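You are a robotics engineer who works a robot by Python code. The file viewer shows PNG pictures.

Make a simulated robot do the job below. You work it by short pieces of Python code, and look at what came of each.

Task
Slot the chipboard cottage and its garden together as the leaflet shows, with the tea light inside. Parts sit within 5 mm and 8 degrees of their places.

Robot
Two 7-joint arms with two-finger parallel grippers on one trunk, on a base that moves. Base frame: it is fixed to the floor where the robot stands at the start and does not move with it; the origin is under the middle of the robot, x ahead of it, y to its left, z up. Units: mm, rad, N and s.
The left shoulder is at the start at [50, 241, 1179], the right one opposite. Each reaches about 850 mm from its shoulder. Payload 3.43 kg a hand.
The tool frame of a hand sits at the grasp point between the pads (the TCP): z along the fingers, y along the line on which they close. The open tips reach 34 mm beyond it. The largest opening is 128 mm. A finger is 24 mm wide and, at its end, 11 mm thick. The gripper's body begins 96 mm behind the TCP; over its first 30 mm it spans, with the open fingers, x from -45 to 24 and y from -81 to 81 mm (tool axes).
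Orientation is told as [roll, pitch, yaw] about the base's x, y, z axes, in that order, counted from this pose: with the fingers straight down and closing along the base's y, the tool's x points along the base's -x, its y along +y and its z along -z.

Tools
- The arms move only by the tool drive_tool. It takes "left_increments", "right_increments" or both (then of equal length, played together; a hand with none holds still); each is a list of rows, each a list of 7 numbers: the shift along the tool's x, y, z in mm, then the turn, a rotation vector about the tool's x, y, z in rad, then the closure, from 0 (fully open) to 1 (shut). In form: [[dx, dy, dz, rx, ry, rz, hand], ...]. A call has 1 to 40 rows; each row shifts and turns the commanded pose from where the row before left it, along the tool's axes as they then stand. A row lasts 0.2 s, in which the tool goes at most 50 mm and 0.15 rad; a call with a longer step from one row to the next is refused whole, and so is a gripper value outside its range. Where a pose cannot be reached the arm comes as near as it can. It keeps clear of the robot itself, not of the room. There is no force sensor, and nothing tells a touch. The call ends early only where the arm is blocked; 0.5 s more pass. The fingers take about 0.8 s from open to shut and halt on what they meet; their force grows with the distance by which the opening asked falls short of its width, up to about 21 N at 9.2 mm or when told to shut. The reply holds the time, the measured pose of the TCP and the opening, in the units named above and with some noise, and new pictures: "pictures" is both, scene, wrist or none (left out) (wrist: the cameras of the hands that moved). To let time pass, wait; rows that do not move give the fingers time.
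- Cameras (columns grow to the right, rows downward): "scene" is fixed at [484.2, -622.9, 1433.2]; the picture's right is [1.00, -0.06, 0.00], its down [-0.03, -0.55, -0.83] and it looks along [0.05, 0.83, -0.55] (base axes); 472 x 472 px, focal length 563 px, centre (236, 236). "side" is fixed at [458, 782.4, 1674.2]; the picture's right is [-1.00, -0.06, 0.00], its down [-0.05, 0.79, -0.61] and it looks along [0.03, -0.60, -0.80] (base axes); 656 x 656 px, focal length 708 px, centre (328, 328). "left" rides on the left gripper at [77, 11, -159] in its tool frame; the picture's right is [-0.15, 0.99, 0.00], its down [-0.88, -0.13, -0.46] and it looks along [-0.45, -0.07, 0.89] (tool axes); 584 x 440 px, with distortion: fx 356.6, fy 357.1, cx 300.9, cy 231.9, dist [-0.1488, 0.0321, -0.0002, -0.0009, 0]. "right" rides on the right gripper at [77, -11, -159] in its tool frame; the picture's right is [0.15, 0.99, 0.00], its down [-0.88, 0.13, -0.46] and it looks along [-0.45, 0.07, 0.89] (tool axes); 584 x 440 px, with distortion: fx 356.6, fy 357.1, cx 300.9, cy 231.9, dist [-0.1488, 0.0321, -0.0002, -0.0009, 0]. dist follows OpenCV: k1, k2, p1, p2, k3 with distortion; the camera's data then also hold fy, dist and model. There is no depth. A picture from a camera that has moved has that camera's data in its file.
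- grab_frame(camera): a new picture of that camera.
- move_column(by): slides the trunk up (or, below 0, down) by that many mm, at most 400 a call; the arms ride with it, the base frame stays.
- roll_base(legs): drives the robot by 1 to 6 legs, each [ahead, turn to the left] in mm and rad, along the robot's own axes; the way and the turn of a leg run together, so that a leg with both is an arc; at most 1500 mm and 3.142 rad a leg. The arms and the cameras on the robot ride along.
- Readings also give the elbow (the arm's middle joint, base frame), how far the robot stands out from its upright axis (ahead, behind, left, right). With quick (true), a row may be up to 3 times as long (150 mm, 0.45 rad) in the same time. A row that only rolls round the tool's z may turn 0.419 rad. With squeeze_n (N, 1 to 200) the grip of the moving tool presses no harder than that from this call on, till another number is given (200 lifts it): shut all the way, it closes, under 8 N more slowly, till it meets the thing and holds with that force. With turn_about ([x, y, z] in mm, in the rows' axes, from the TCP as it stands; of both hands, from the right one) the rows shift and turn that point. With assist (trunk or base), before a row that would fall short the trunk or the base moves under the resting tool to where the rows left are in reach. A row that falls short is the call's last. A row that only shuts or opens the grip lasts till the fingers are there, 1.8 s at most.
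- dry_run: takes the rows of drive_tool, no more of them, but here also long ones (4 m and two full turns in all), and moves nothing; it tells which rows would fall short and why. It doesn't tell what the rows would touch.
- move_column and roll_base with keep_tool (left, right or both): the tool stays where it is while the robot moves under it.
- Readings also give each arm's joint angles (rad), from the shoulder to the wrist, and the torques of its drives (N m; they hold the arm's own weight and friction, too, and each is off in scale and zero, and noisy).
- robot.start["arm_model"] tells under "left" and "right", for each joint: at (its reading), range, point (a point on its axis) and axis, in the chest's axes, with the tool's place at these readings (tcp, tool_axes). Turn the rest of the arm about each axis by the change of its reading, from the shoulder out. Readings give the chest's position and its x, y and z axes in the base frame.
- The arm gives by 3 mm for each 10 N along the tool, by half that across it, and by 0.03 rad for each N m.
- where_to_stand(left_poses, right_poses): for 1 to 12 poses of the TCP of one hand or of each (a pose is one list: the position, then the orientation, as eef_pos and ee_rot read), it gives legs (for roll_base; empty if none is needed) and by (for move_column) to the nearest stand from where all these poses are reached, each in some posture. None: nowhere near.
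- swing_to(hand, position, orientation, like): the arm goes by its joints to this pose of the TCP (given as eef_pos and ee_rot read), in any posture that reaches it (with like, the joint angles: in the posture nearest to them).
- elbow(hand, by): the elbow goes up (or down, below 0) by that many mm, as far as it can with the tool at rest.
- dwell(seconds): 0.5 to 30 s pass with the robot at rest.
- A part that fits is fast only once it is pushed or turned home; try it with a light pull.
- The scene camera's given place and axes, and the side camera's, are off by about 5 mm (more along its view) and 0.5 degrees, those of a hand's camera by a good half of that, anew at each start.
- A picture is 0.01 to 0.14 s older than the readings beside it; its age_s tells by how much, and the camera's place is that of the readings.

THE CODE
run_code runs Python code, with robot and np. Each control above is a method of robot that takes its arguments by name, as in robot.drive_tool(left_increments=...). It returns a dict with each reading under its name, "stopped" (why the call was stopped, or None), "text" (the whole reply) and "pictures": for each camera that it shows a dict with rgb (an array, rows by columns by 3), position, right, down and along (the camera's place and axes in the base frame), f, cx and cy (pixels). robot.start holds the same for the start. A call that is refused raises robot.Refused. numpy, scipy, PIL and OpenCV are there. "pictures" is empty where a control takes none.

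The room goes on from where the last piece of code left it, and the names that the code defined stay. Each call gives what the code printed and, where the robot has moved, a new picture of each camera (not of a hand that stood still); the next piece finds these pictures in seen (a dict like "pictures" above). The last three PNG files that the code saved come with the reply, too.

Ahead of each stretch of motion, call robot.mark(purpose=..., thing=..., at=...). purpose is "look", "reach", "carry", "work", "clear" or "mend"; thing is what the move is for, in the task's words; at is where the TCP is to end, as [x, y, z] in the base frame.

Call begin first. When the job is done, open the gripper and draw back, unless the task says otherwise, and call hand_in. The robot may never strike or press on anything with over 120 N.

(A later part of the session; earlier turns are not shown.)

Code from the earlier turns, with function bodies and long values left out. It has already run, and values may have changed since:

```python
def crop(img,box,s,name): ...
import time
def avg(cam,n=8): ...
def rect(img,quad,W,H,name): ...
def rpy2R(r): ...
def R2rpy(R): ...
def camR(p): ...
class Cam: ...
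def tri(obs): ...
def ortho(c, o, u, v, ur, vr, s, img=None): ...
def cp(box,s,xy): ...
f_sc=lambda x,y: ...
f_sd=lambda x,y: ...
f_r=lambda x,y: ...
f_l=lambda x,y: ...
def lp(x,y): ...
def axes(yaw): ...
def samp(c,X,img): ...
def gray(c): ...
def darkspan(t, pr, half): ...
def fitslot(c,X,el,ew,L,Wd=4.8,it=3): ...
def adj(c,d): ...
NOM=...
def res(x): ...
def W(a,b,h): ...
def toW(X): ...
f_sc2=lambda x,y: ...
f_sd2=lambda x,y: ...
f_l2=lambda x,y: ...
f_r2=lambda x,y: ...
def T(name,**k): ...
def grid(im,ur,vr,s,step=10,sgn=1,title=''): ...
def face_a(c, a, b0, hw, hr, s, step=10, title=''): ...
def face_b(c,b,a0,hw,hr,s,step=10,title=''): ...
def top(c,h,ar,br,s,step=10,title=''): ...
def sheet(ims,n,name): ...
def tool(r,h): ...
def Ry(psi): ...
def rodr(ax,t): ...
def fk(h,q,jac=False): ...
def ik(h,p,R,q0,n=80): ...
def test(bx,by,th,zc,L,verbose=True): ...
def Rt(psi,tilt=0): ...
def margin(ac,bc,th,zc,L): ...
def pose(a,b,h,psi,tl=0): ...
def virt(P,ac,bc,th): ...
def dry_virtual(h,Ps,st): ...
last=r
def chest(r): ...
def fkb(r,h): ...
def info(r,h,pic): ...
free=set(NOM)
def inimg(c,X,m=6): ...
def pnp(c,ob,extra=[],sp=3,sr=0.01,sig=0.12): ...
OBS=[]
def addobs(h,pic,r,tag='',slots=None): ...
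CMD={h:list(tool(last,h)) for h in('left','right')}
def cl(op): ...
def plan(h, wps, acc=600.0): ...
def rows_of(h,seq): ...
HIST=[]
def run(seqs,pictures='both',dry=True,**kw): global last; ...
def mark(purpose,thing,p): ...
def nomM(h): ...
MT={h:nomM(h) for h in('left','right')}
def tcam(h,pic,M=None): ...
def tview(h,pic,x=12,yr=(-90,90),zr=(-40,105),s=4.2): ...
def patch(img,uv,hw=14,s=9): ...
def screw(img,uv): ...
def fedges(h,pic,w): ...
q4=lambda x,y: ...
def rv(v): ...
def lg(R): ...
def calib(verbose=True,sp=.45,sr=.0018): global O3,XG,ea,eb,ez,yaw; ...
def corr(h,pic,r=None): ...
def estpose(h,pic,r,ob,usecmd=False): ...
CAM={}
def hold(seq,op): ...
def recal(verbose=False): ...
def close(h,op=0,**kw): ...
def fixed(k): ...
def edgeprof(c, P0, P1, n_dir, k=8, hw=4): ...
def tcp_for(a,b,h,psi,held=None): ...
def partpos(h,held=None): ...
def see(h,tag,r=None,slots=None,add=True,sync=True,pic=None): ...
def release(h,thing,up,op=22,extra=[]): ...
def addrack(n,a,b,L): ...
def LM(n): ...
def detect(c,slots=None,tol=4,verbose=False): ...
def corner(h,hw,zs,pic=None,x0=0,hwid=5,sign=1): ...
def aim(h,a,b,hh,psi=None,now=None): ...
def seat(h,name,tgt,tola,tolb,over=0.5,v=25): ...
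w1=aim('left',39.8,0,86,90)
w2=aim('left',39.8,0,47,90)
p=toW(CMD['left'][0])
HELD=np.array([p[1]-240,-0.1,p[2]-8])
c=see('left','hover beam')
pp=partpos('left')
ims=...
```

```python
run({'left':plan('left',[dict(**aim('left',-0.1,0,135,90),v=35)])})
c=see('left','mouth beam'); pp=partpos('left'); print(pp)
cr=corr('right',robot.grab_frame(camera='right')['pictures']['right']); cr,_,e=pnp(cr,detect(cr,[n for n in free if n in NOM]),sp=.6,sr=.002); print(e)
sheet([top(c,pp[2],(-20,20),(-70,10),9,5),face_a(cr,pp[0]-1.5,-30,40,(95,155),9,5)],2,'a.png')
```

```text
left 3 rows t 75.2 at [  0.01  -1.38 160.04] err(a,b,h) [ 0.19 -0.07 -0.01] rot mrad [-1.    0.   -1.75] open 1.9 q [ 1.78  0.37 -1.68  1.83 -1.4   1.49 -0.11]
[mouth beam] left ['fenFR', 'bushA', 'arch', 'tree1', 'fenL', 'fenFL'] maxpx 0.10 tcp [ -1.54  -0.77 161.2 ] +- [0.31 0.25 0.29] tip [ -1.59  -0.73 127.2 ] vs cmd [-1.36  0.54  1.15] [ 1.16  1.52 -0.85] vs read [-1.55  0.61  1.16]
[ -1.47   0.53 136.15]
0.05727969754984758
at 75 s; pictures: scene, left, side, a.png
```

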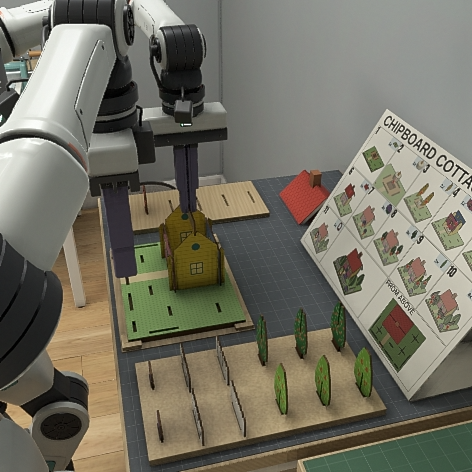

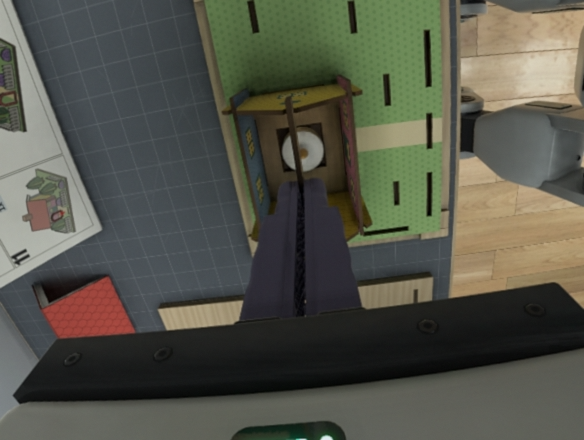

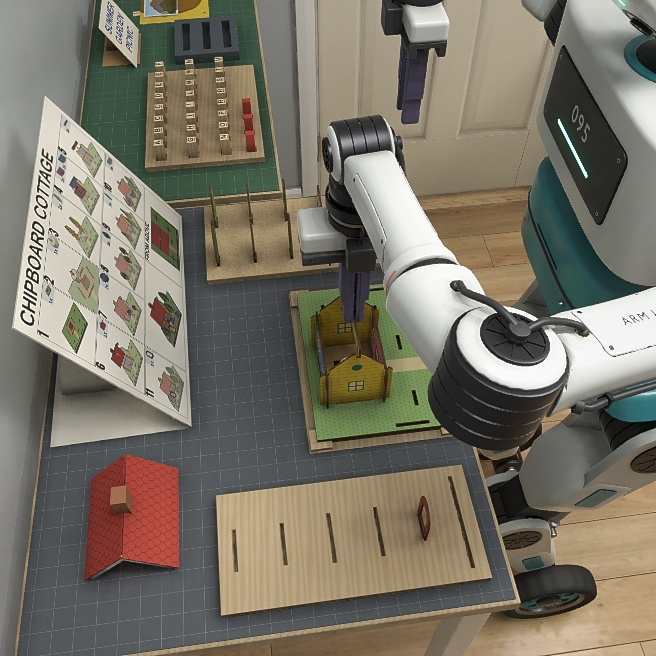

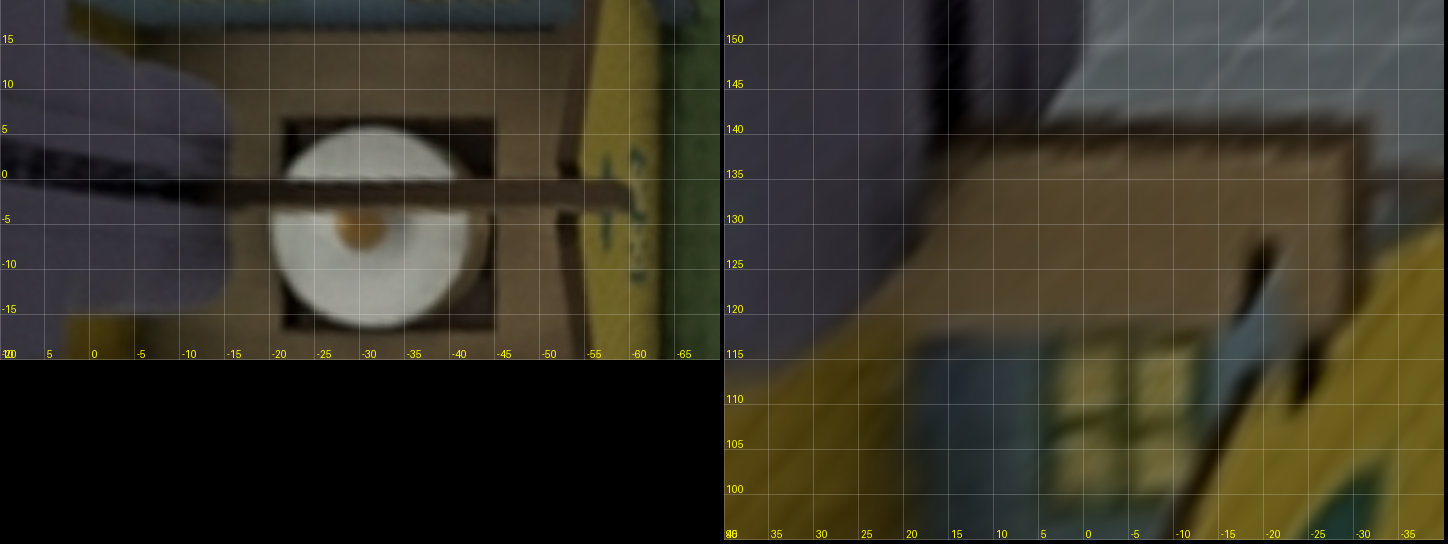

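```python
run({'left':plan('left',[dict(**aim('left',0.3,-0.1,127.5,90),v=25)])})
c=see('left','mouth beam 2')
seat('left','beam',(0,0,115.8),1.0,1.0,over=0.5); c=CAM['left']; pp=partpos('left')
cr=corr('right',robot.grab_frame(camera='right')['pictures']['right']); cr,_,e=pnp(cr,detect(cr,[n for n in free if n in NOM]),sp=.6,sr=.002); print(e)
sc=fixed('scene')
sheet([top(c,pp[2],(-20,20),(-70,10),9,5),face_a(cr,pp[0]-1.5,-30,40,(85,145),9,5),face_b(sc,-59,0,40,(80,140),9,5)],2,'a.png')
```

```text
left 2 rows t 75.8 at [  1.71  -2.62 150.94] err(a,b,h) [ 1.49 -1.22 -1.61] rot mrad [-1.    0.   -1.75] open 1.9 q [ 1.76  0.37 -1.7   1.83 -1.41  1.47 -0.11]
[mouth beam 2] left ['fenFR', 'bushA', 'arch', 'tree1', 'fenL', 'fenFL'] maxpx 0.06 tcp [  1.08  -2.05 153.13] +- [0.27 0.23 0.29] tip [  1.03  -2.03 119.13] vs cmd [ 0.85 -0.65  0.58] [ 0.72  1.33 -0.79] vs read [-0.63  0.57  2.19]
part [  1.15  -0.76 128.08]
NOT LINED UP
0.04429652534924386
at 76 s; pictures: scene, left, side, a.png
```

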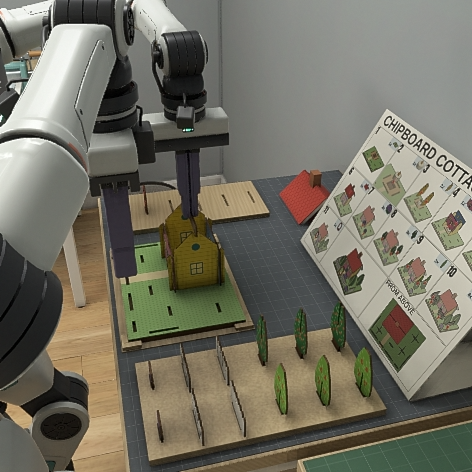

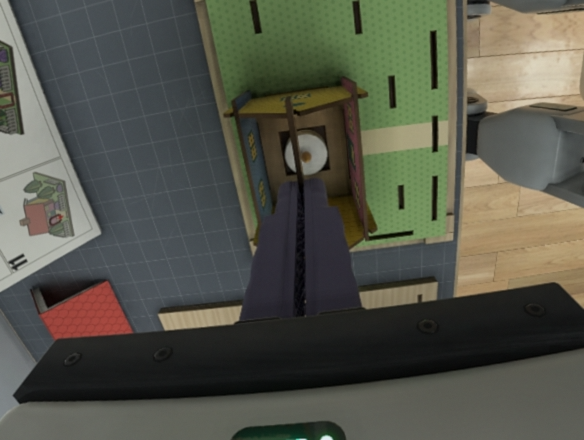

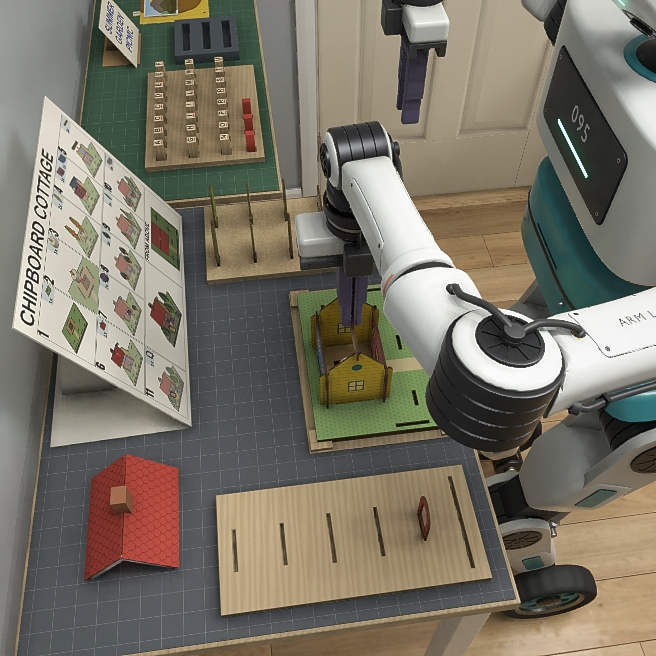

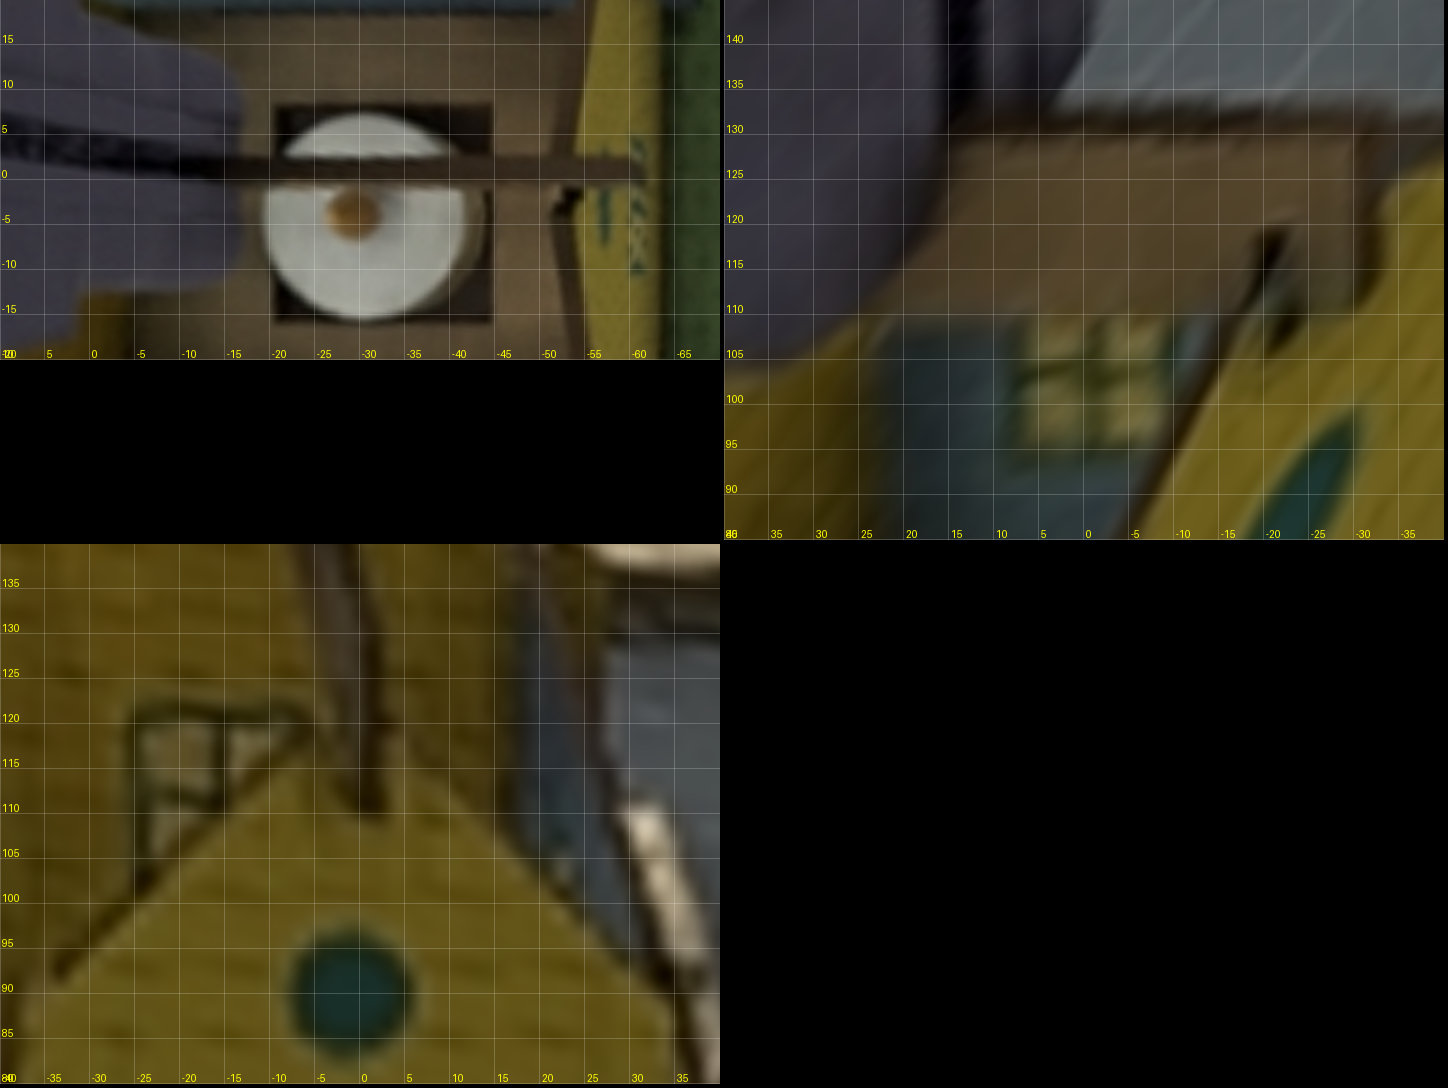

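```python
for i in range(3):
    g=robot.grab_frame(camera='left'); pic=g['pictures']['left']
    cc=corr('left',pic,last); ob=detect(cc,tol=3); p,R,cc,sd_,e=estpose('left',pic,last,ob)
    print(g['text'].replace('\n',' | ')[:80],pic['age_s'],pic['position'],last['pictures']['left']['position'],toW(p+R@HELD),np.abs(pic['rgb'].astype(int)-last['pictures']['left']['rgb']).mean())
    time.sleep(0.5)
for h_,p_,R_,r_ in HIST[-3:]: print(r_['t'],r_['left_joint angles'],r_['left_joint torques'],r_['chest position'],r_['chest axes'],r_['robot x, y, heading'])
```

```text
taken 0.134 [ 460.9  133.3 1127.8] [ 460.9  133.3 1127.8] [  1.16  -0.77 128.1 ] 3.2940003632212536
taken 0.134 [ 460.9  133.3 1127.8] [ 460.9  133.3 1127.8] [  1.16  -0.77 128.09] 2.356902501037775
taken 0.134 [ 460.9  133.3 1127.8] [ 460.9  133.3 1127.8] [  1.15  -0.76 128.07] 7.221562370278123
74.3 [1.792, 0.391, -1.676, 1.834, -1.379, 1.501, -0.126] [13.0, 0.64, 5.84, -0.86, -0.12, -0.08, 0.09] [72.7, 101.7, 1175.7] [[0.9857, 0.1688, -0.0001], [-0.1688, 0.9857, 0.0], [0.0001, 0.0, 1.0]] [72.3, 101.1, 0.171]
75.2 [1.778, 0.372, -1.684, 1.834, -1.395, 1.485, -0.11] [12.71, -0.12, 5.67, -1.34, -0.08, -0.05, 0.02] [72.7, 101.7, 1175.7] [[0.9857, 0.1688, 0.0], [-0.1688, 0.9857, 0.0001], [0.0, -0.0001, 1.0]] [72.3, 101.1, 0.171]
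75.8 [1.763, 0.368, -1.695, 1.827, -1.412, 1.473, -0.112] [13.18, 0.14, 5.75, -0.77, -0.13, -0.07, 0.09] [72.7, 101.8, 1175.7] [[0.9857, 0.1688, -0.0001], [-0.1688, 0.9857, 0.0], [0.0001, 0.0, 1.0]] [72.3, 101.2, 0.171]
at 76 s; pictures: none, as the robot has not moved
```

```python
run({'left':plan('left',[dict(**aim('left',0.3,-0.2,125),v=20,r=1),dict(**aim('left',0.2,-0.2,115.4),v=20)])})
c=see('left','in beam'); pp=partpos('left'); print(pp)
cr=corr('right',robot.grab_frame(camera='right')['pictures']['right']); cr,_,e=pnp(cr,detect(cr,[n for n in free if n in NOM]),sp=.6,sr=.002); print(e)
sc=fixed('scene')
sheet([top(c,pp[2],(-20,20),(-70,10),7,5),face_a(cr,pp[0]-1.5,-30,40,(85,145),7,5),face_b(sc,-59,0,40,(80,140),7,5)],3,'a.png')
```

```text
left 4 rows t 77.1 at [  0.13  -2.93 139.64] err(a,b,h) [-0.01 -1.44 -0.81] rot mrad [-1.22 -2.4  -1.51] open 1.9 q [ 1.74  0.37 -1.71  1.84 -1.44  1.45 -0.1 ]
[in beam] left ['fenFR', 'bushA', 'arch', 'tree1', 'fenFL'] maxpx 0.11 tcp [ -0.48  -1.72 139.56] +- [0.21 0.23 0.25] tip [ -0.43  -1.7  105.56] vs cmd [-0.61 -0.23 -0.88] [ 0.57 -1.79 -0.48] vs read [-0.61  1.21 -0.07]
[ -0.35  -0.43 114.52]
0.05069218380874252
at 77 s; pictures: scene, left, side, a.png
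```

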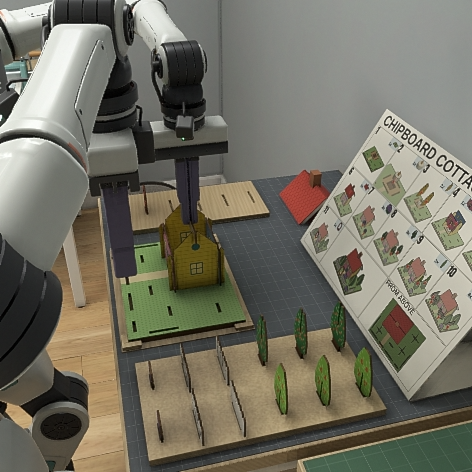

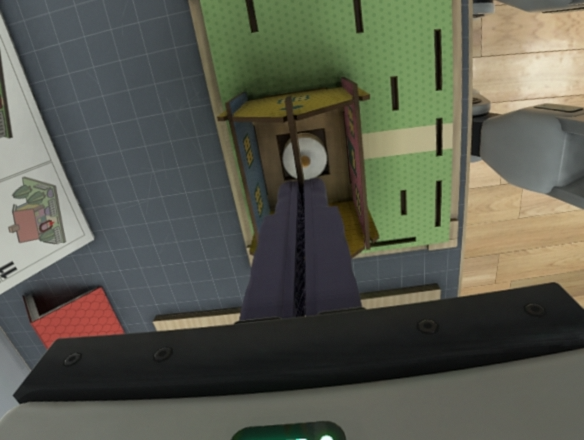

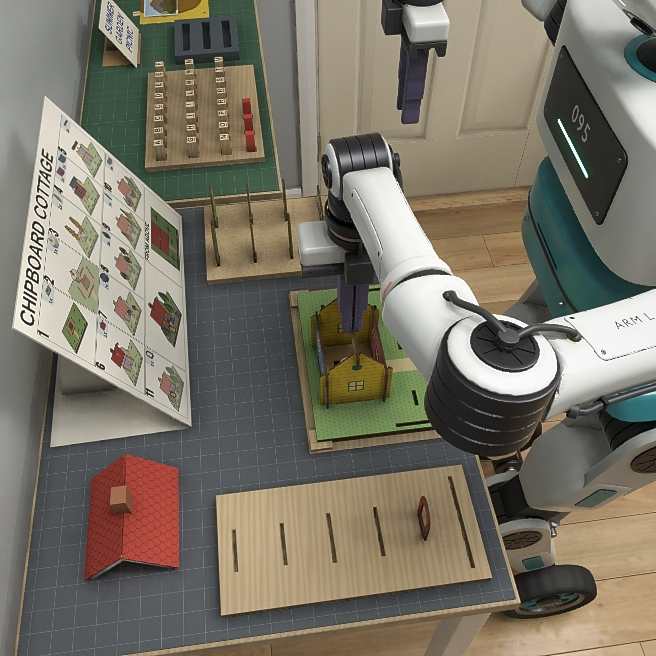

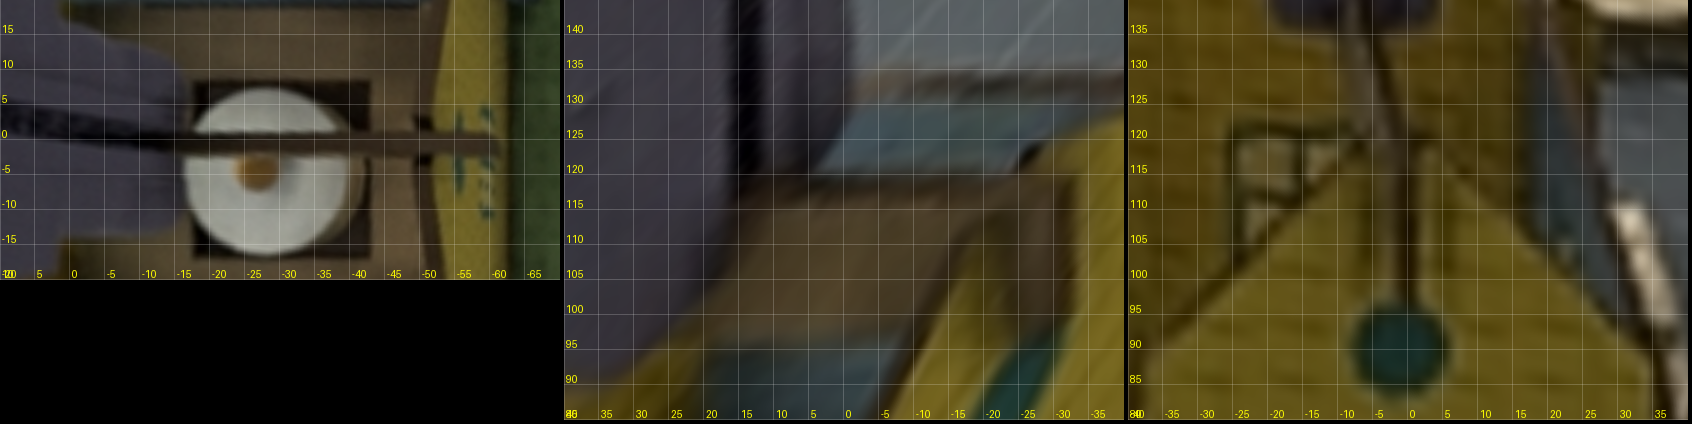

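```python
release('left','ridge beam',25,op=36)
c=see('left','clear beam'); addrack('rbm',-105,240,121.7)
recal(); c=see('left','clear beam',add=False)
def camof(tag,h='left'):
    o=[o for o in OBS if o['tag']==tag and o['h']==h][-1]; return estpose(h,o['pic'],o['r'],o['ob'])[2]
cg=camof('grip gable2'); sd=fixed('side'); sc=fixed('scene')
sheet([top(cg,73,(280,330),(160,210),9,5),top(sd,73,(280,330),(160,210),9,5),top(sc,73,(280,330),(160,210),9,5),top(cg,-11,(235,380),(105,260),3,10),top(sd,-11,(235,380),(105,260),3,10),top(sd,46,(235,380),(105,260),3,10)],3,'a.png')
```

```text
left 4 rows t 78.7 at [  1.1   -2.61 163.44] err(a,b,h) [ 1.59 -0.88 -1.13] rot mrad [-1.39 -1.86 -1.37] open 35.8 q [ 1.78  0.37 -1.68  1.83 -1.39  1.49 -0.11]
[clear beam] left ['fenFR', 'bushA', 'arch', 'tree1', 'fenFL'] maxpx 0.06 tcp [ -0.59  -2.28 163.36] +- [0.25 0.22 0.27] tip [ -0.56  -2.28 129.36] vs cmd [-0.11 -0.55 -1.21] [-0.49 -0.68 -0.4 ] vs read [-1.7   0.33 -0.08]
O [458.43 211.67 815.07] +- [0.11 0.12 0.94] yaw 10.751 +- 0.033
left [  77.65   10.58 -161.99] [-1.97 -2.82 -2.35] +- [0.17 0.1  0.94] [0.51 0.48 0.55]
right [  73.78  -10.81 -154.74] [ 2.   -3.44  0.88] +- [0.22 0.16 0.94] [0.98 0.97 0.99]
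[clear beam] left ['fenFR', 'bushA', 'arch', 'tree1', 'fenFL'] maxpx 0.07 tcp [ -0.55  -2.68 163.76] +- [0.24 0.23 0.27] tip [ -0.51  -2.7  129.76] vs cmd [ 0.58 -0.29 -0.09] [-0.8  -0.81 -0.26] vs read [-1.12  0.04 -0.17]
at 79 s; pictures: scene, left, side, a.png
```

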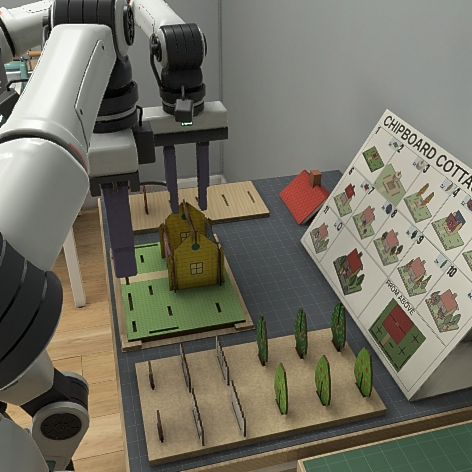

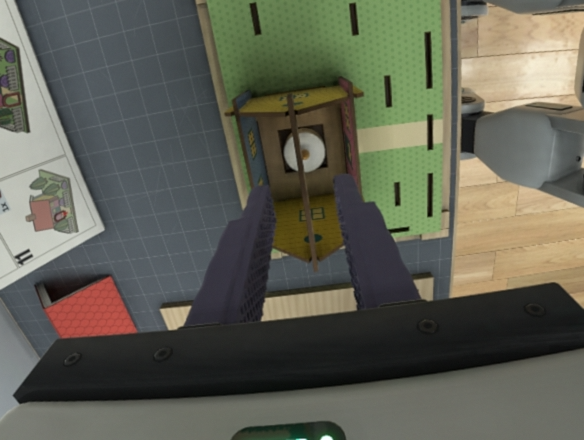

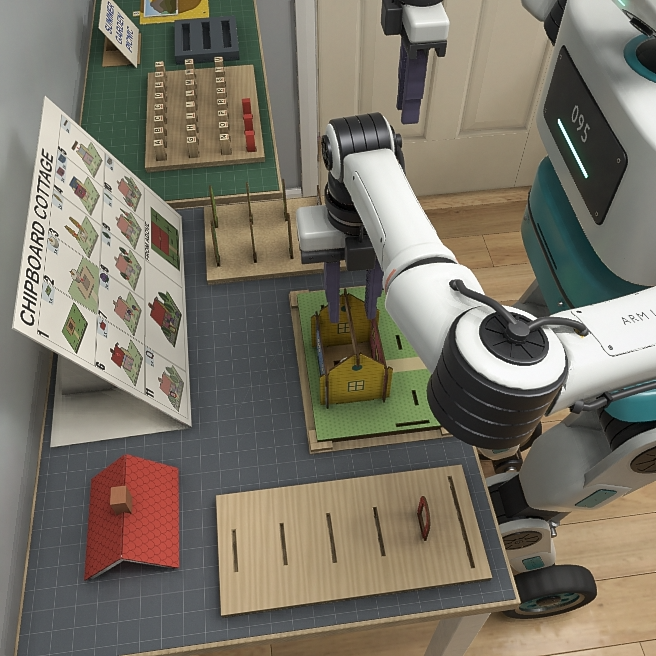

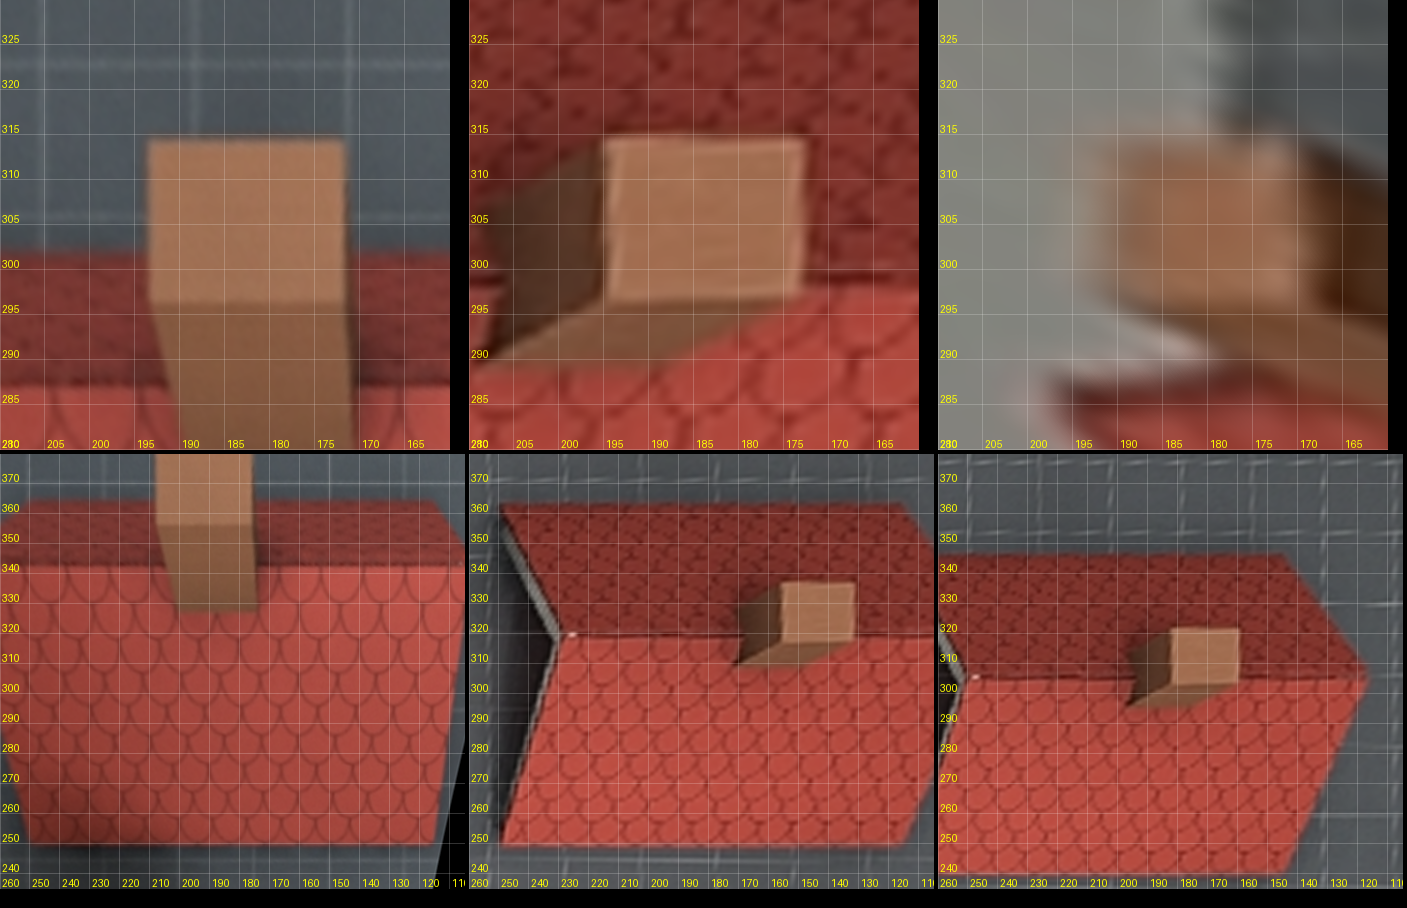

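```python
c1=camof('pre tea'); c2=camof('hover blue')
sheet([face_b(c1,116,305.6,70,(-25,80),5,10),face_b(sd,250,305.6,70,(-25,80),5,10),face_b(c2,116,305.6,70,(-25,80),5,10),face_b(sc,116,305.6,70,(-25,80),5,10)],2,'a.png')
crop(c1.rgb,(40,240,200,350),7,'b.png')
```

```text
at 79 s; pictures: a.png, b.png
```

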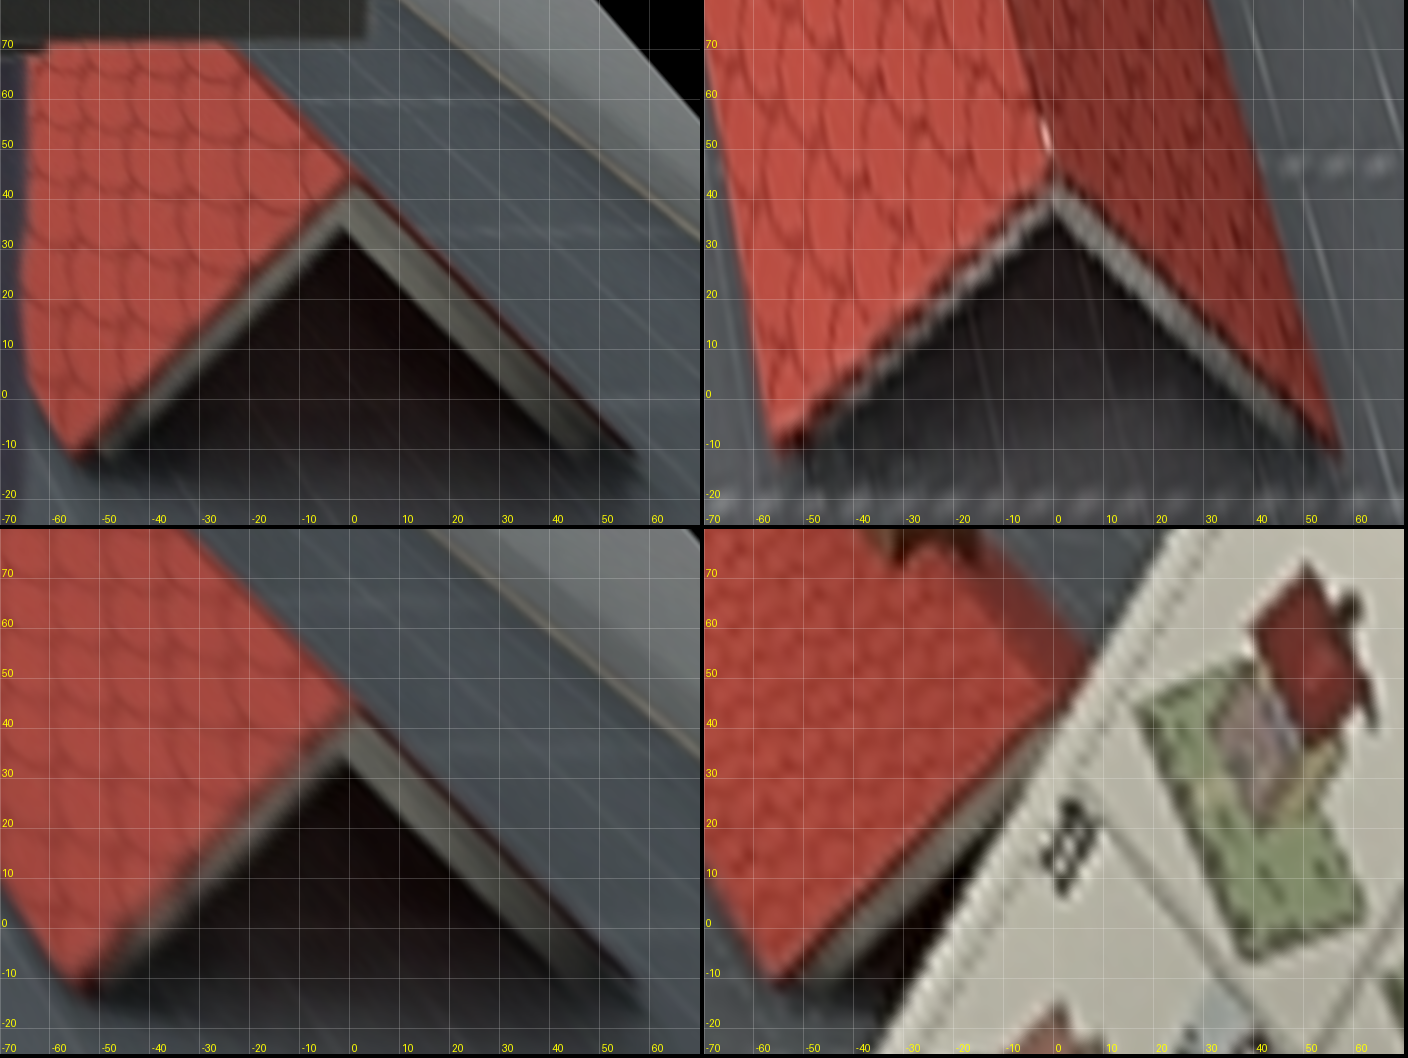

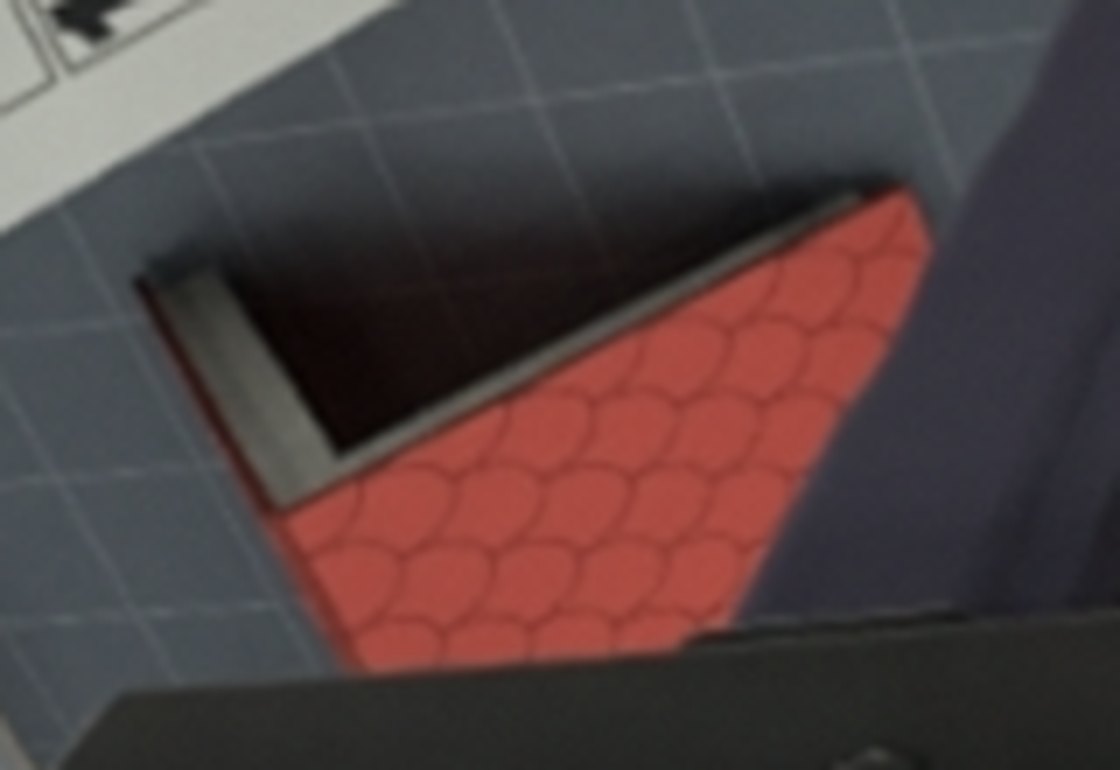

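```python
RR_=Rt(0,-20); zt=RR_[:,2]
G=W(298,182.7,83.5)
mark('reach','roof',G)
s=plan('left',[dict(p=W(60,70,185),R=Rt(68,-5),op=44,r=40),dict(p=G-75*zt,R=RR_,r=35),dict(p=G-14*zt,v=120)])
run({'left':s})
c=see('left','at roof')
sheet([top(c,72.3,(280,330),(155,210),8,5),top(c,-12,(200,380),(105,260),3,10)],2,'a.png')
```

```text
left 16 rows t 82.4 at [292.69 183.25 100.13] err(a,b,h) [-0.53  0.55  3.48] rot mrad [-0.94 -4.93  1.02] open 44.1 q [ 1.57  0.45 -1.73  0.97 -1.68  1.13 -2.55]
[at roof] left [] maxpx 0.00 tcp [292.55 183.37  99.82] +- [0.46 0.43 0.47] tip [304.34 183.34  67.93] vs cmd [-0.66  0.67  3.17] [-1.65 -5.24  1.74] vs read [-0.14  0.12 -0.31]
at 82 s; pictures: scene, left, side, a.png
```

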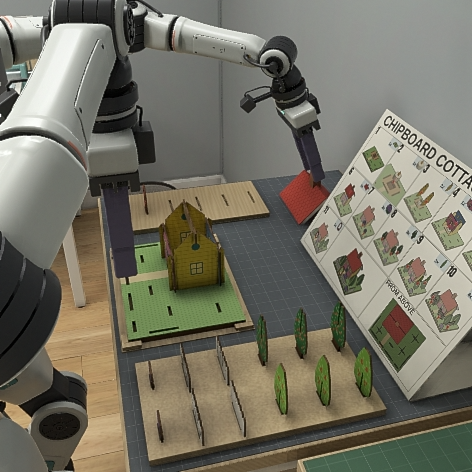

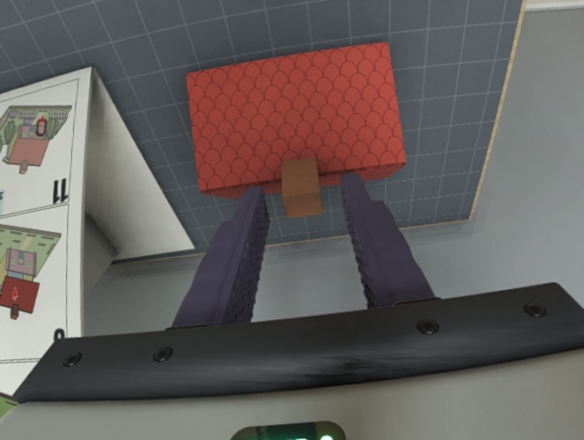

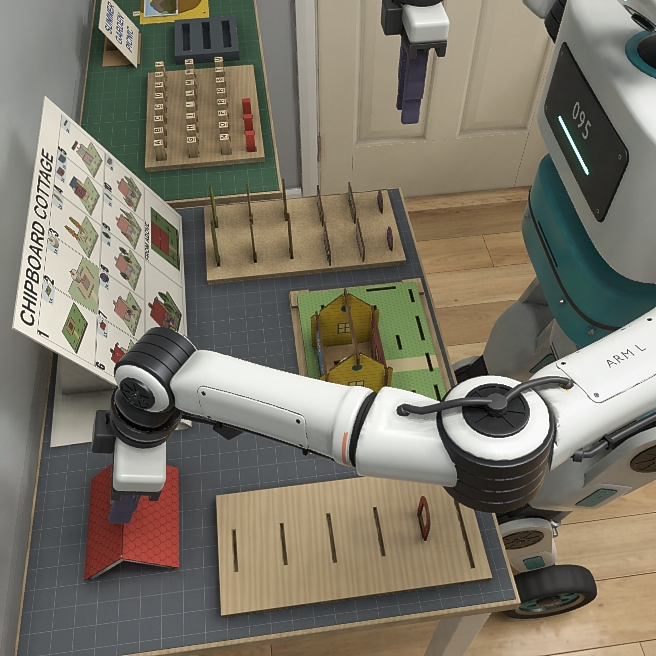

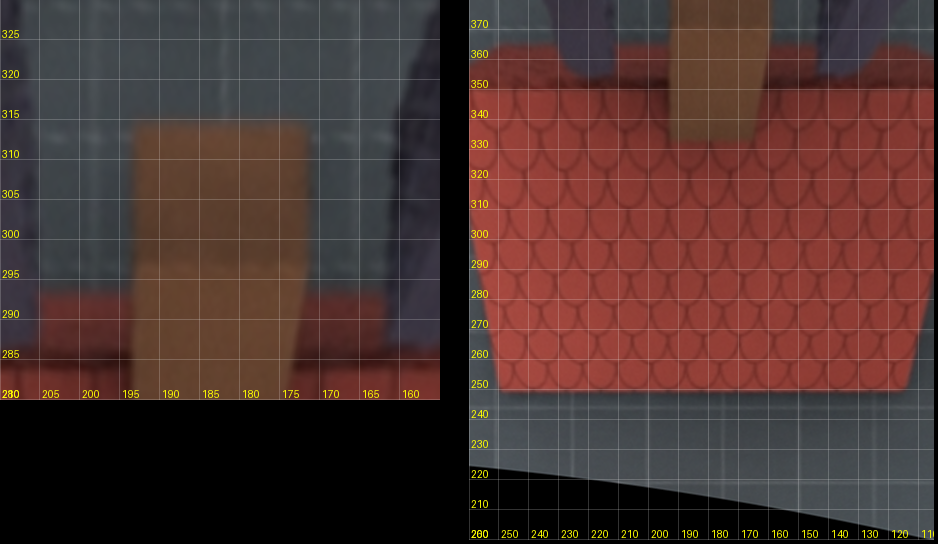

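```python
run({'left':hold(plan('left',[dict(p=W(297.8,182.2,84.5),R=RR_,v=50)]),0)})
c=see('left','grip roof'); assert 18<last['left_opening']<23
Rg=c.R@MT['left'][1].T; pg=c.pos-Rg@MT['left'][0]
ims=[top(c,-12,(220,300),(105,260),4.5,5)]
sheet(ims,1,'a.png')
```

```text
left 4 rows t 84.2 at [298.62 183.96  82.83] err(a,b,h) [ 0.82  1.76 -1.67] rot mrad [-0.94 -4.93  1.02] open 20.9 q [ 1.53  0.42 -1.73  0.91 -1.68  1.1  -2.58]
[grip roof] left [] maxpx 0.00 tcp [298.14 183.48  82.85] +- [0.51 0.57 0.44] tip [309.91 183.44  50.95] vs cmd [ 0.34  1.28 -1.65] [-1.61 -4.36  0.26] vs read [-0.48 -0.47  0.02]
at 84 s; pictures: scene, left, side, a.png
```

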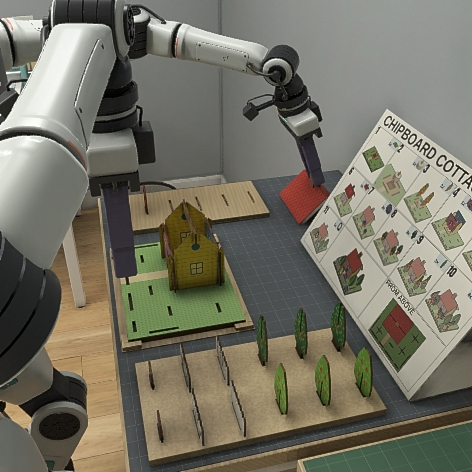

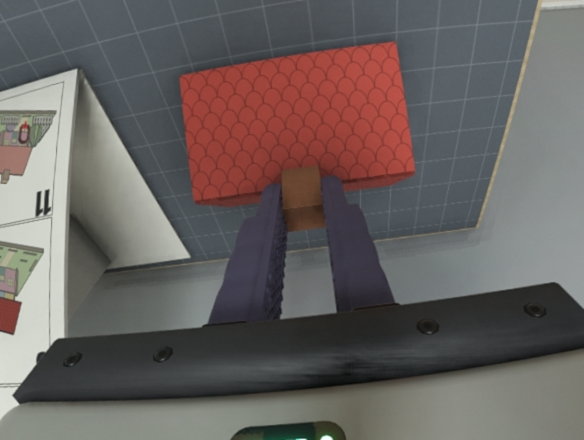

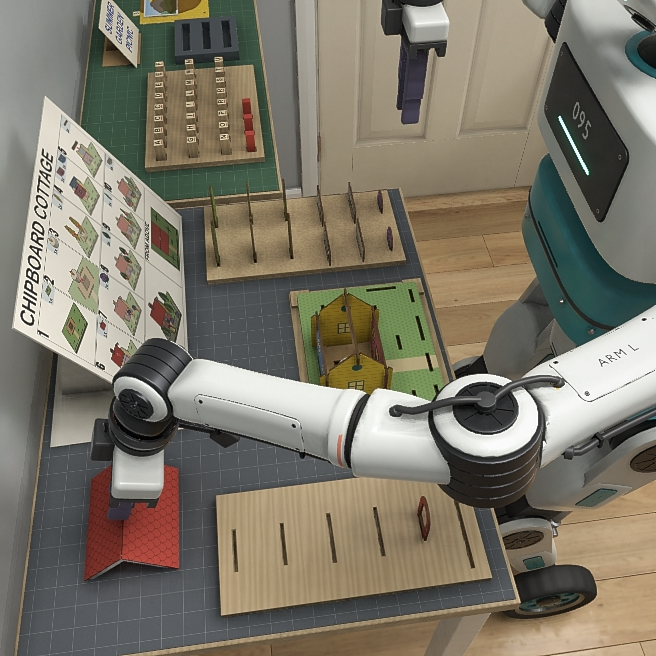

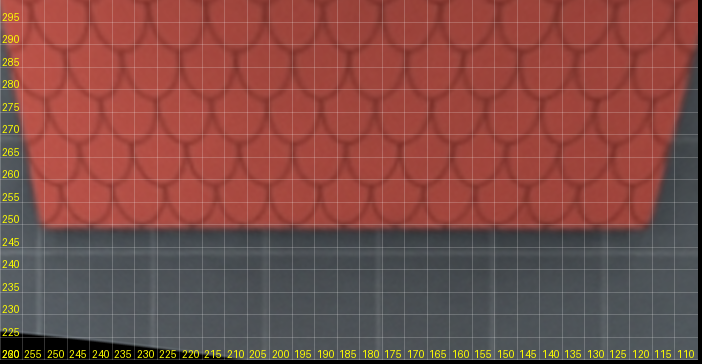

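```python
HELD=Rg.T@(W(305.6,183.35,41.8)-pg); print(HELD); ROOFPIC=c.rgb.copy()
def rf(a,b,hh): return W(a,b,hh)-RR_@HELD
mark('carry','roof',rf(0,0,120))
run({'left':plan('left',[dict(p=rf(300,183.3,100),R=RR_,r=35,v=150),dict(p=rf(130,125,190),r=70),dict(p=rf(0,30,186),r=25),dict(p=rf(0,4,150),v=90)])})
c=see('left','hover roof'); pp=partpos('left'); print(pp)
sc=fixed('scene'); sd=fixed('side')
sheet([top(c,pp[2]-51.5,(-100,10),(-80,80),4.5,5),face_b(sc,pp[1]-67,0,75,(50,190),4.5,10),face_b(sd,pp[1]+67,0,75,(50,190),4.5,10)],2,'a.png')
```

```text
[ 7.21 -0.07 41.1 ]
left 14 rows t 87.4 at [ -7.48   5.83 189.63] err(a,b,h) [-0.2   1.76 -1.45] rot mrad [1.88 0.07 2.05] open 20.9 q [ 1.88  0.4  -1.69  2.13 -1.67  1.49 -1.38]
[hover roof] left ['tree2', 'rw2', 'rw1', 'rg1', 'rg2'] maxpx 0.16 tcp [ -7.44   4.24 190.21] +- [0.21 0.3  0.21] tip [  4.18   4.31 158.25] vs cmd [-0.16  0.17 -0.88] [1.78 0.24 1.83] vs read [ 0.04 -1.59  0.58]
[ -0.17   4.25 149.12]
at 87 s; pictures: scene, left, side, a.png
```

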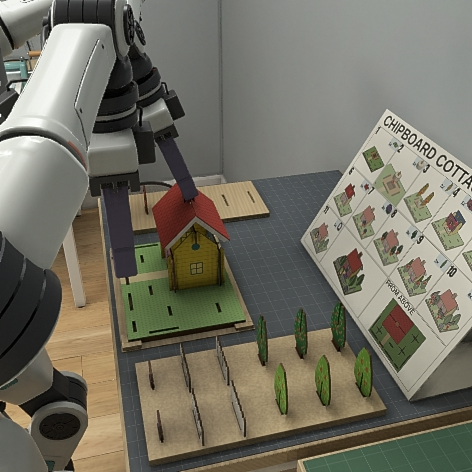

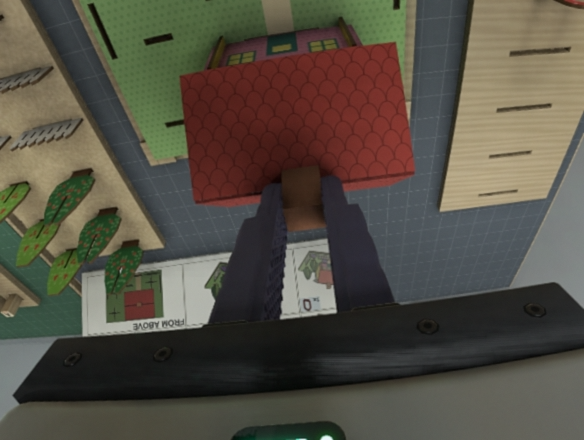

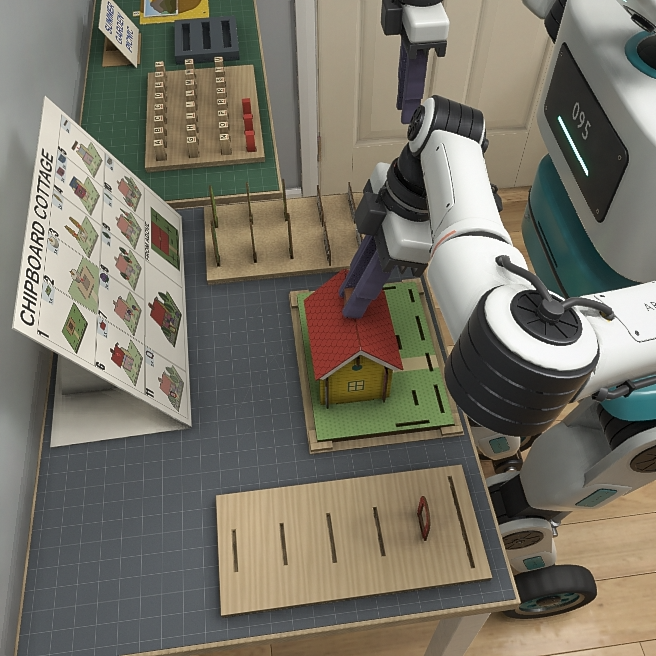

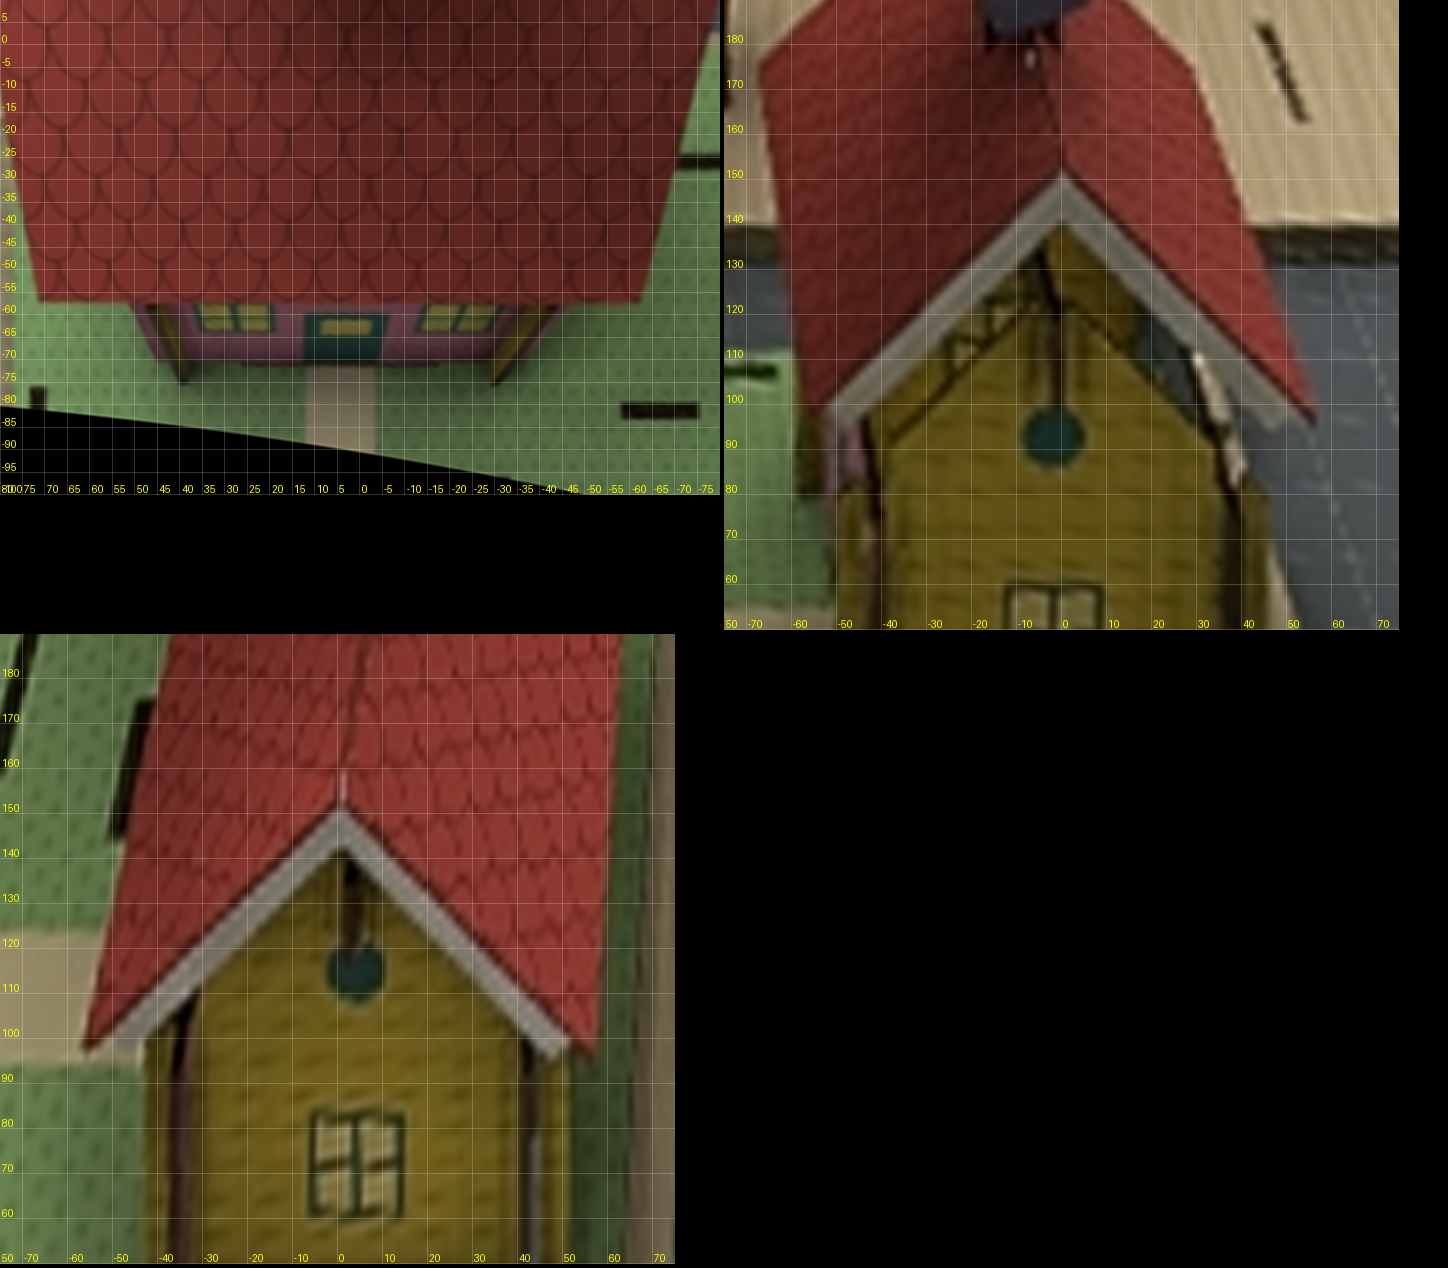

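```python
run({'left':plan('left',[dict(**aim('left',0,-0.1,130),v=40)])})
c=see('left','mouth roof')
seat('left','roof',(0,0,120),1.3,1.0,over=0.3,v=20); c=CAM['left']; pp=partpos('left')
sc=fixed('scene'); sd=fixed('side')
sheet([face_b(sc,pp[1]-67,0,75,(30,170),4.5,10),face_b(sd,pp[1]+67,0,75,(30,170),4.5,10)],2,'a.png')
```

```text
left 3 rows t 88.5 at [ -7.53  -1.39 171.13] err(a,b,h) [-0.25 -1.27  0.05] rot mrad [-0.53 -0.01  0.82] open 20.9 q [ 1.84  0.37 -1.72  2.13 -1.72  1.47 -1.35]
[mouth roof] left ['tree2', 'rw2', 'rg1', 'rg2'] maxpx 0.08 tcp [ -7.23  -1.61 171.4 ] +- [0.21 0.25 0.21] tip [  4.38  -1.55 139.45] vs cmd [ 0.04 -1.49  0.31] [0.8  0.36 0.31] vs read [ 0.29 -0.22  0.27]
part [  0.03  -1.61 130.31]
NOT LINED UP
at 88 s; pictures: scene, left, side, a.png
```

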